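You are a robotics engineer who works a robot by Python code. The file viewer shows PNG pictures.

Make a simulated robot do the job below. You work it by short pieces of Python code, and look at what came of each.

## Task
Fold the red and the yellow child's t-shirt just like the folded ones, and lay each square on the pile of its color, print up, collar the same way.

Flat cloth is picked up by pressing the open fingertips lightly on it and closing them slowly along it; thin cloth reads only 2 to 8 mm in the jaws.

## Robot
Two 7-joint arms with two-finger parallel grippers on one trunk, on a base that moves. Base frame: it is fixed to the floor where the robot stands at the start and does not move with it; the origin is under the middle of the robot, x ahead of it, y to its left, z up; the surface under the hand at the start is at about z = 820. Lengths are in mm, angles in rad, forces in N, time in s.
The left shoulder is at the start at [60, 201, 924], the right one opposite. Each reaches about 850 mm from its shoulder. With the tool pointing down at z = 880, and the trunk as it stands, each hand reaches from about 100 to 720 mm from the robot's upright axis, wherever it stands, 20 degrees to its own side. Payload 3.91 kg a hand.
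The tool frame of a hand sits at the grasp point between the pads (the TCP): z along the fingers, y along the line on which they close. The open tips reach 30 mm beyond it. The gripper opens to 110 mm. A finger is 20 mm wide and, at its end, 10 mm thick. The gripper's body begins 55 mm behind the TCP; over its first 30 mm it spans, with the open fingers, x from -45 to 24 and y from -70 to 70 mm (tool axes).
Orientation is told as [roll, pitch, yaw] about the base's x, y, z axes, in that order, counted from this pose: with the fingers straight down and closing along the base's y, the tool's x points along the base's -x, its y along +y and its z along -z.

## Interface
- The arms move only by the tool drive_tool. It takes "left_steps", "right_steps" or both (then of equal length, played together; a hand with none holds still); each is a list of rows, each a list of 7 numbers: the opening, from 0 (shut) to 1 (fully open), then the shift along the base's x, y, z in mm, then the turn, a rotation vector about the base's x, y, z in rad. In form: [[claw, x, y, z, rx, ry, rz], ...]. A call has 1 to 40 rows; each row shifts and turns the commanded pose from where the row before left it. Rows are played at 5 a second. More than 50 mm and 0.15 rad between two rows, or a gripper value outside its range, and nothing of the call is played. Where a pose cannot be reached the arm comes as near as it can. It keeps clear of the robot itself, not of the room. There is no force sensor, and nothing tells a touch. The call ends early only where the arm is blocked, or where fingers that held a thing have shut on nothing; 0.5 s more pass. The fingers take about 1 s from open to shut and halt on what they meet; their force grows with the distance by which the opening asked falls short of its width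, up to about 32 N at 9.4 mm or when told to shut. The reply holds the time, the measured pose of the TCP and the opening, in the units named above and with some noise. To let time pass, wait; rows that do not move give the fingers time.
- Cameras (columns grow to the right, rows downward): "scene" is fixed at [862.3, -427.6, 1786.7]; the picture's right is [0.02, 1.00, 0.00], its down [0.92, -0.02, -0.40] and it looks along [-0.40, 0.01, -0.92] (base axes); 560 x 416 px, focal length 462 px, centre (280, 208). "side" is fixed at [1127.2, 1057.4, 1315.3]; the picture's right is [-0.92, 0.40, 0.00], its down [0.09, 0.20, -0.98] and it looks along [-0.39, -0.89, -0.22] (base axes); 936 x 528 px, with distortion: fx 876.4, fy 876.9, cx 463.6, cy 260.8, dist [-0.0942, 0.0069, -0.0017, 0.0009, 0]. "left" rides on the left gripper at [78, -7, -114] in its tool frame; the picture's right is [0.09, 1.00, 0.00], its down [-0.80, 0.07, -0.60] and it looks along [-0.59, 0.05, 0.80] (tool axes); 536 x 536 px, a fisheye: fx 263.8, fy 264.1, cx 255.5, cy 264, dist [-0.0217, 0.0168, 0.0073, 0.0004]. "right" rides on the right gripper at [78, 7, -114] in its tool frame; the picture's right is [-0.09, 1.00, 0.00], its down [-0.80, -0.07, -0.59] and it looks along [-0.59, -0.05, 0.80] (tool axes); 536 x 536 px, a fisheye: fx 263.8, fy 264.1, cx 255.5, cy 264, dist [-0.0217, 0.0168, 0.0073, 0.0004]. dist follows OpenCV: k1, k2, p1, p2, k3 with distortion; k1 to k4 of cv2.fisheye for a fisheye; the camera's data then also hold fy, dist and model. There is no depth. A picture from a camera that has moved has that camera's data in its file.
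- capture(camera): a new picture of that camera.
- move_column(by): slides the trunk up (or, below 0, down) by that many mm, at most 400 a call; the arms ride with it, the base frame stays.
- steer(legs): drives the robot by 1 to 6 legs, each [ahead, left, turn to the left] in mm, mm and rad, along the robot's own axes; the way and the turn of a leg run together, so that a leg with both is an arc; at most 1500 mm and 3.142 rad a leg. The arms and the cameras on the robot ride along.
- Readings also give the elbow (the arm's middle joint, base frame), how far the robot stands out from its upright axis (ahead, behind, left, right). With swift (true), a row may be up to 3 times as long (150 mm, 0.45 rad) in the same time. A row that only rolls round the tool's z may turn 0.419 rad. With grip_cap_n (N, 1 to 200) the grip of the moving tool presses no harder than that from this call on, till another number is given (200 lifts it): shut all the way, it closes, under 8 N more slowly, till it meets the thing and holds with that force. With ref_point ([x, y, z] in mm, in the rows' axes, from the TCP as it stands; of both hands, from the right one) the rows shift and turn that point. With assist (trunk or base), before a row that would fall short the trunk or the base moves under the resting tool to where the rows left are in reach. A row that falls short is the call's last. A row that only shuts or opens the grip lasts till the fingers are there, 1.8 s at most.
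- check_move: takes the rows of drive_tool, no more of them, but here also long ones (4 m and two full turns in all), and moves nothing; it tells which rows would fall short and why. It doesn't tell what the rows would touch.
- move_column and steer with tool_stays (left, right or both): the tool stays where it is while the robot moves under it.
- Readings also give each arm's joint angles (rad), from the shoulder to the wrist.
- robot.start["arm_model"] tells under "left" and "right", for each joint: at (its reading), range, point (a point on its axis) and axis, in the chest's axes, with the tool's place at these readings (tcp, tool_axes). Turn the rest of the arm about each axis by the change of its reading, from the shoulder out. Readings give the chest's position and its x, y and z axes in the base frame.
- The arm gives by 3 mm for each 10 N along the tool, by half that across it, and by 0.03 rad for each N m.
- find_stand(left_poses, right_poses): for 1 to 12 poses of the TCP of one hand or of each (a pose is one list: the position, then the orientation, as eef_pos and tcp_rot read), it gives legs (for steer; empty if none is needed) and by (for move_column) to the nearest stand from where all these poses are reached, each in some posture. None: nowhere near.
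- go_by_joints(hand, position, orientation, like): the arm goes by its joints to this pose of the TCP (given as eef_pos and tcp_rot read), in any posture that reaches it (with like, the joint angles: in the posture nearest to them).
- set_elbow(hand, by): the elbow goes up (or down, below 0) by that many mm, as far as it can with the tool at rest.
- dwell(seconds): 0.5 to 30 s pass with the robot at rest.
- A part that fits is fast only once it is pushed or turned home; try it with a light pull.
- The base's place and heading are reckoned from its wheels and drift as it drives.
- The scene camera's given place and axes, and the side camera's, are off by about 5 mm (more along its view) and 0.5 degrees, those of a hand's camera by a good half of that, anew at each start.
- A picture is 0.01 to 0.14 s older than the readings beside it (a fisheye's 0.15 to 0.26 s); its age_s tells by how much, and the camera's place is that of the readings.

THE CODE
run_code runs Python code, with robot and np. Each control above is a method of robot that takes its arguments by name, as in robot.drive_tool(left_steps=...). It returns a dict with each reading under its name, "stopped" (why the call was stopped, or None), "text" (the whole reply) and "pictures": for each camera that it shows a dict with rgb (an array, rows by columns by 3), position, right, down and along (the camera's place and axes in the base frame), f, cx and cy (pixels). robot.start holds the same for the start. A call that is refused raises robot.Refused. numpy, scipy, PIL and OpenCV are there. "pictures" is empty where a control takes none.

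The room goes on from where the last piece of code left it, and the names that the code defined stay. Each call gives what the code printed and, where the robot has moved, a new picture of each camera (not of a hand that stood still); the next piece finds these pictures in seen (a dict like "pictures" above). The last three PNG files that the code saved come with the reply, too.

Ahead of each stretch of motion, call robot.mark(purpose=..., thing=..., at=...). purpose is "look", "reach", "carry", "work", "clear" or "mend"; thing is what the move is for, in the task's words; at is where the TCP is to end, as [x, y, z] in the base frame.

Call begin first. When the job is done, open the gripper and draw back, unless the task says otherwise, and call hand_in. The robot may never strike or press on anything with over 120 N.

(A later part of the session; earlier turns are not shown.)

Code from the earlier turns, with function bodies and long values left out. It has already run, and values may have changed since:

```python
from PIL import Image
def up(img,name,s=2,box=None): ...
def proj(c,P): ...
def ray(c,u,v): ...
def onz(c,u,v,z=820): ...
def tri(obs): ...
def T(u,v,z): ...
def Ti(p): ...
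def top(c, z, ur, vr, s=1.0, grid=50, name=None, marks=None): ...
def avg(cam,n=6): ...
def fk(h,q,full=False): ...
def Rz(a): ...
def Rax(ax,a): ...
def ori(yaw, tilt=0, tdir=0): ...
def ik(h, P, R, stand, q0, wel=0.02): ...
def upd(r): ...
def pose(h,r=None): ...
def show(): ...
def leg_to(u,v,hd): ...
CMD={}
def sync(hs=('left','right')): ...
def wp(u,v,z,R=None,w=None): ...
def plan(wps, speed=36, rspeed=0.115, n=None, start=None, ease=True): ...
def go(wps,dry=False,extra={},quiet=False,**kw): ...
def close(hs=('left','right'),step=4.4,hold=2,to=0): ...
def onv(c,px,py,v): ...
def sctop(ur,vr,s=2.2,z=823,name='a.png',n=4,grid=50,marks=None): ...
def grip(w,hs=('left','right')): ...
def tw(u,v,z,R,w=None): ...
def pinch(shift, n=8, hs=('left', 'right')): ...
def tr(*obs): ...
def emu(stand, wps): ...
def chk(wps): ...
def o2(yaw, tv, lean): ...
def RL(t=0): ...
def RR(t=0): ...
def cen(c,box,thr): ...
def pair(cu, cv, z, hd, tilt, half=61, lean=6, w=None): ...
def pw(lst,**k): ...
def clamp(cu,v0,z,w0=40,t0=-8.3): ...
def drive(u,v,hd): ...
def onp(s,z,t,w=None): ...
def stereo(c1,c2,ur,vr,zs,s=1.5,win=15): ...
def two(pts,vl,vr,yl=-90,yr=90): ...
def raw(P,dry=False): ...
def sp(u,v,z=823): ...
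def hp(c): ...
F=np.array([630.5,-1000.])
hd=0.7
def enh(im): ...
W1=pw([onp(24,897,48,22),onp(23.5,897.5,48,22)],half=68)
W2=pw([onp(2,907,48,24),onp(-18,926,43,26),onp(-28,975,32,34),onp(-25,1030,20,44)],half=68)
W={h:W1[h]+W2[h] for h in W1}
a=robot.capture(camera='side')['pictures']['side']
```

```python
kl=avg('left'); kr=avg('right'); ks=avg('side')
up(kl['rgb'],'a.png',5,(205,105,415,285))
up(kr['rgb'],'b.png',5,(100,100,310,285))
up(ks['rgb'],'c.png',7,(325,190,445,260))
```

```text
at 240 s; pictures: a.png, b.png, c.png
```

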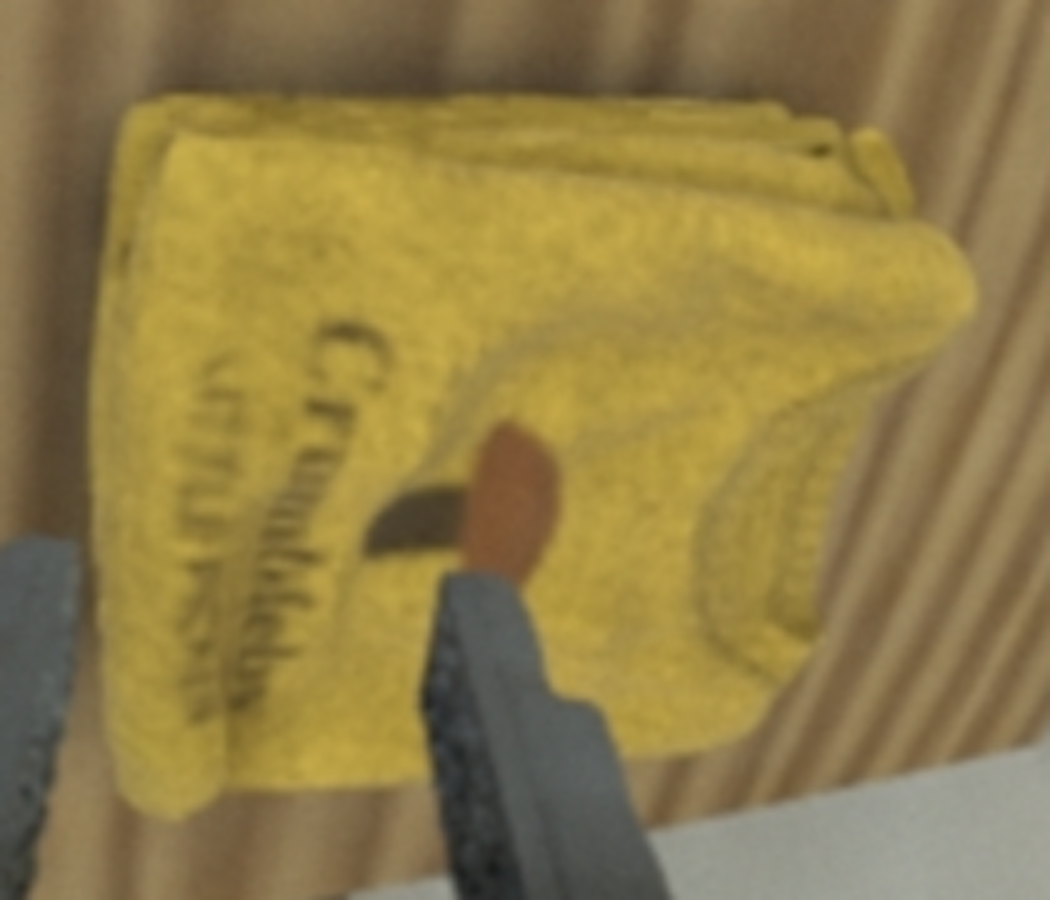

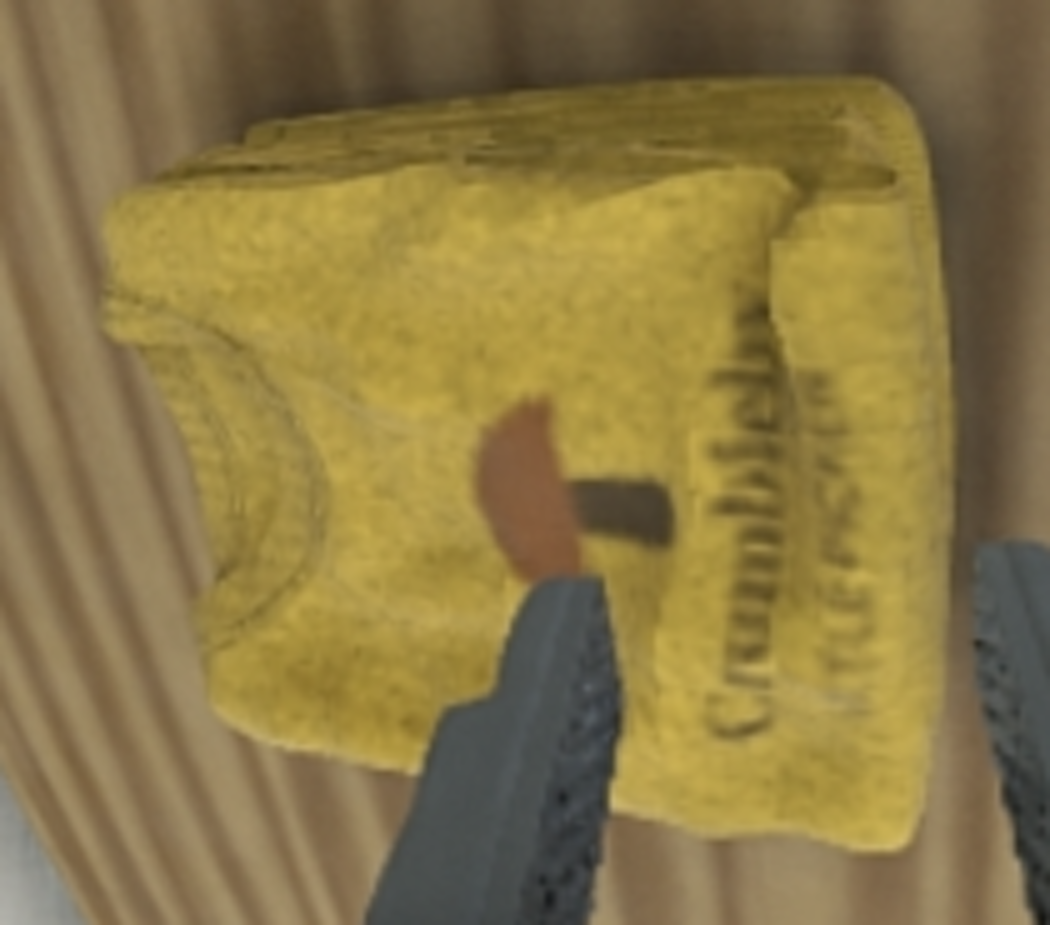

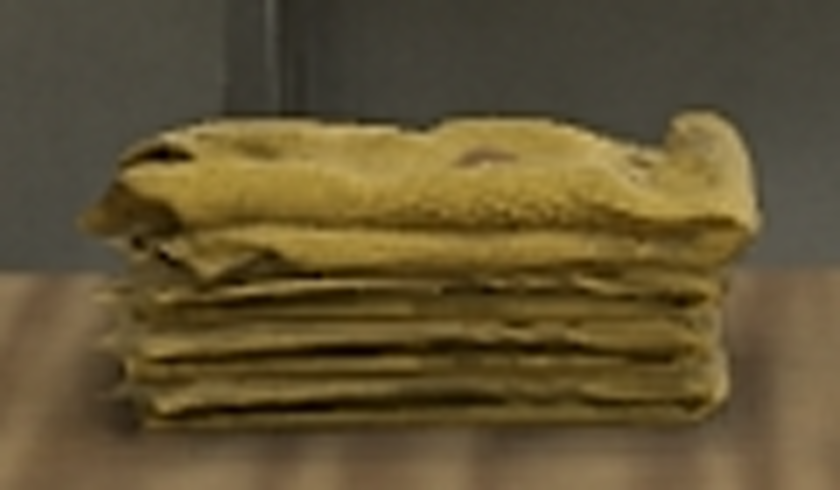

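```python
a=top(kl,900,(580,900),(-1130,-860),2.5); b=top(kr,900,(580,900),(-1130,-860),2.5)
Image.fromarray(np.hstack([a,b])).save('a.png')
up(kr['rgb'],'b.png',10,(225,105,305,185))
up(kl['rgb'],'c.png',10,(210,205,290,280))
for k in (kl,kr,ks): print(Ti(np.array(k['position'])).round(0))
```

```text
[ 548. -839. 1154.]
[  552. -1159.  1155.]
[ 726. 1364. 1315.]
at 240 s; pictures: a.png, b.png, c.png
```

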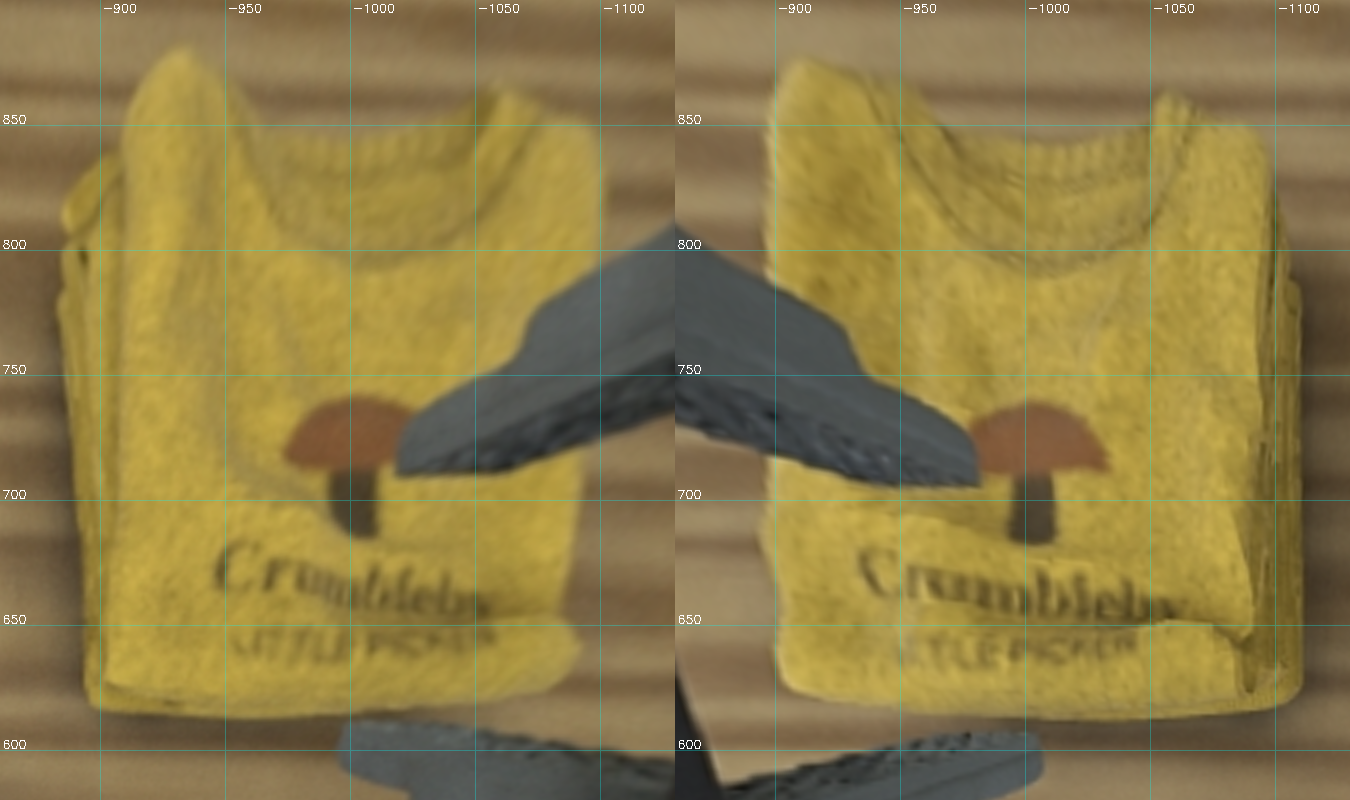

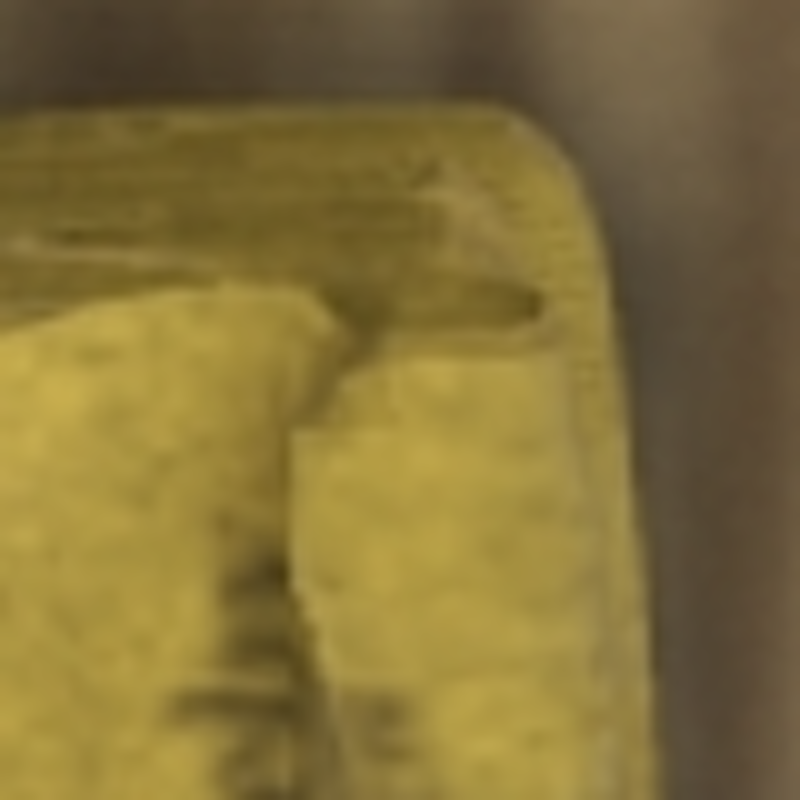

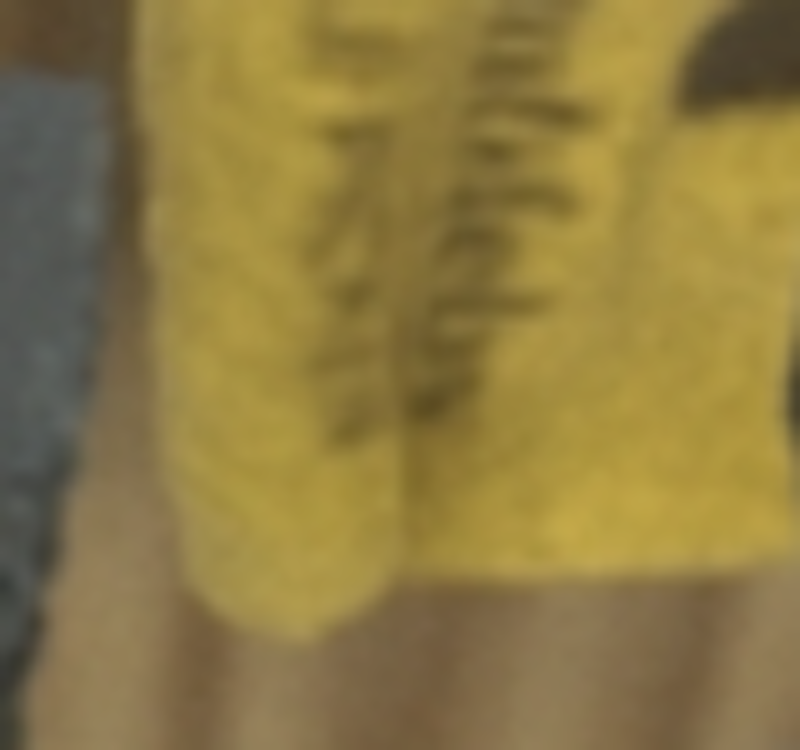

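```python
def atv(c,px,py,v):
    p0=Ti(np.array(c['position'])); 
    from scipy.optimize import least_squares
    r=least_squares(lambda x: proj(c,T(x[0],v,x[1])[None])[0]-np.array([px,py]),[700,900]); return r.x.round(1)
for n,(x,y,v) in dict(hump=(700,113,-1075),ridgeR=(500,118,-1075),ridgeR2=(250,120,-1070),ridgeL=(200,162,-925),foldL=(760,222,-920),pilefold=(727,380,-915),piletop=(400,280,-901),table=(400,425,-901),shoulderL=(80,222,-935),piletip=(95,297,-935)).items():
    print(n,atv(ks,325+x/7,190+y/7,v))
up(ks['rgb'],'a.png',4,(160,385,440,528))
W3=pw([onp(-70,1065,14,110)],half=72)
go(W3,dry=True)
```

```text
hump [635.9 919.8]
ridgeR [716.2 918.9]
ridgeR2 [816.  920.3]
ridgeL [829.8 928.1]
foldL [619.4 903. ]
pilefold [632.6 843.2]
piletop [755.3 886.4]
table [756.5 830.9]
shoulderL [876.1 904.2]
piletip [871.3 875.3]
6 rows: every row is in reach
at 240 s; pictures: scene, side, a.png
```

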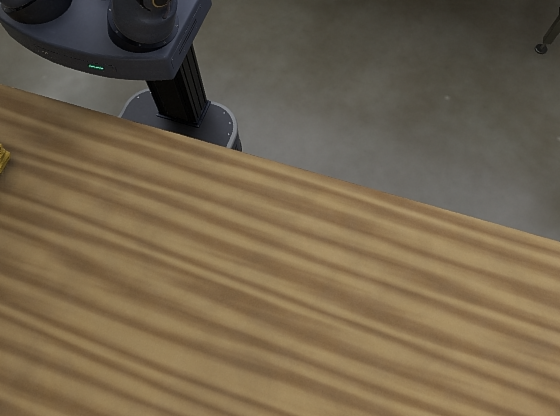

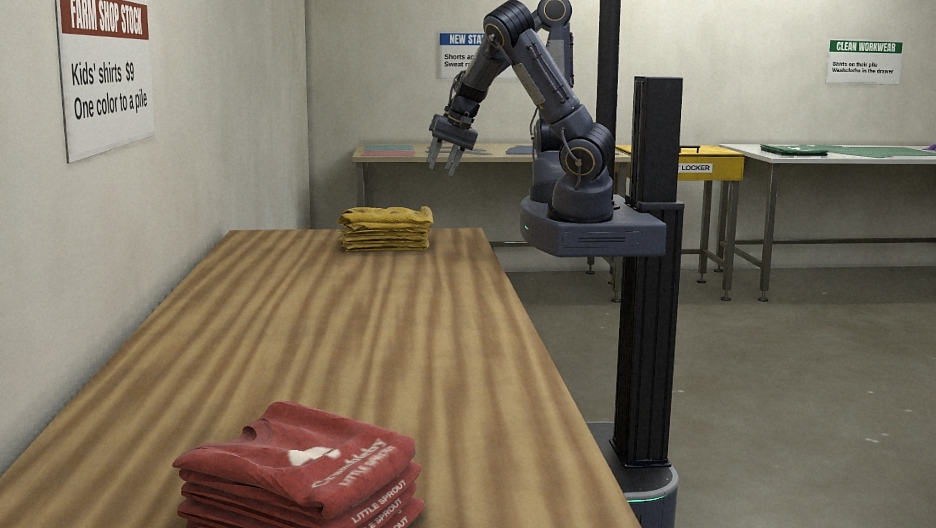

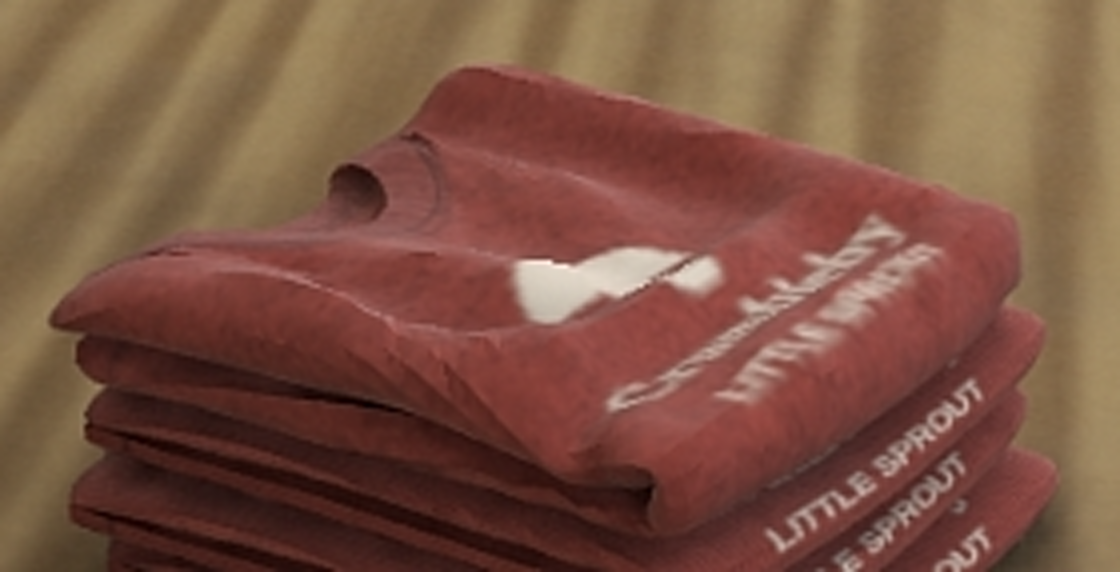

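```python
robot.mark(purpose='clear',thing='folded yellow t-shirt',at=[float(x) for x in W3['left'][-1][0]])
go(W3)
kl=avg('left'); kr=avg('right')
a=top(kl,900,(580,900),(-1130,-860),2.0); b=top(kr,900,(580,900),(-1130,-860),2.0)
Image.fromarray(np.hstack([a,b])).save('a.png')
```

```text
left err uvz [-2.1  2.5 -0.5] rot 0.004 w 110.1
right err uvz [-2.6  2.5  0.2] rot 0.004 w 110.1
left uvz [ 550.3 -923.3 1093.4] zdir [ 0.24 -0.1  -0.97] ydir [0.97 0.01 0.24] w 110.1 q [-0.46  0.59  0.64  1.85 -0.79  1.06 -0.09]
right uvz [  551.6 -1073.6  1094.1] zdir [ 0.24  0.11 -0.96] ydir [-0.97 -0.01 -0.24] w 110.1 q [-1.91  0.35 -2.11  2.21  0.16  0.84 -1.91]
base [ 213.3 -835.1] -0.2 chest z 1113.4 t 242.2
at 242 s; pictures: scene, right, left, side, a.png
```

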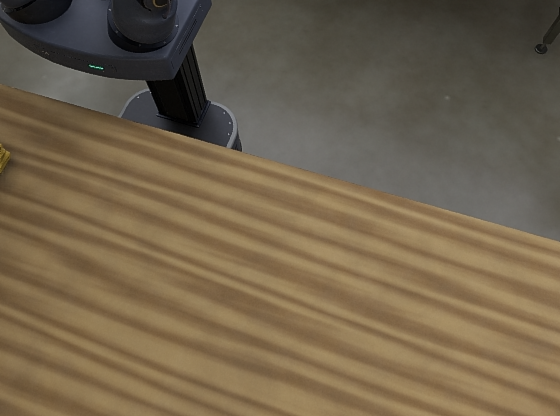

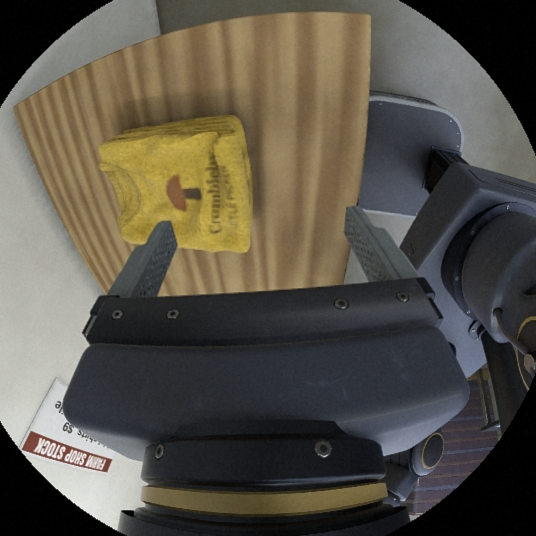

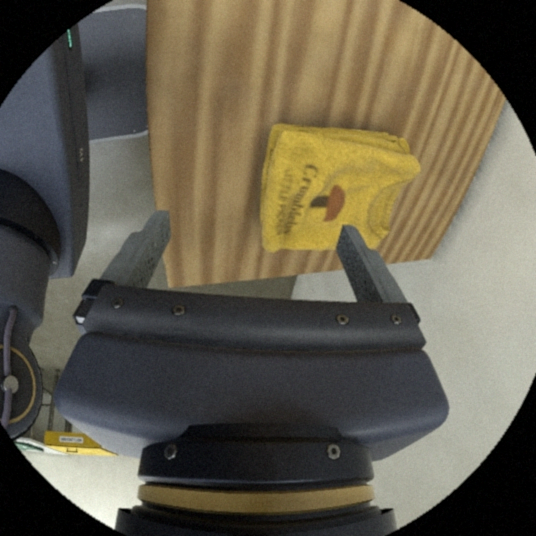

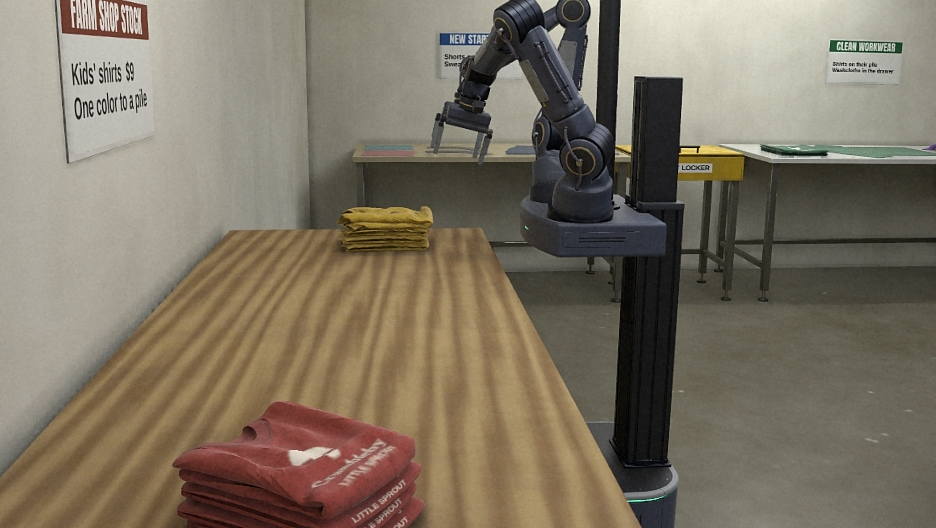

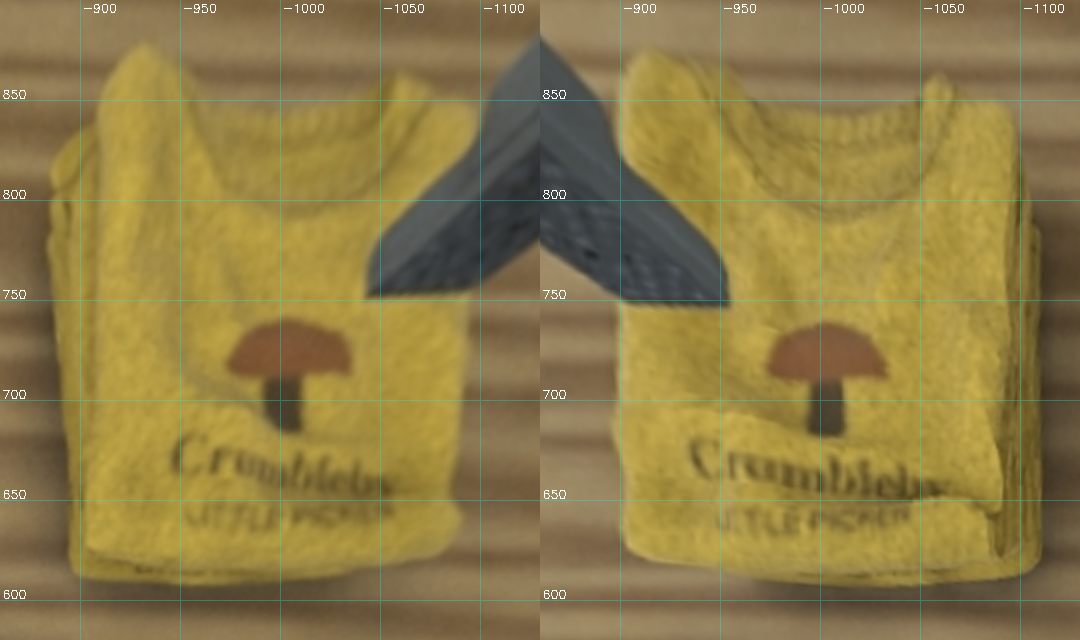

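Request:
hand_in()

```text
Handed in.
```

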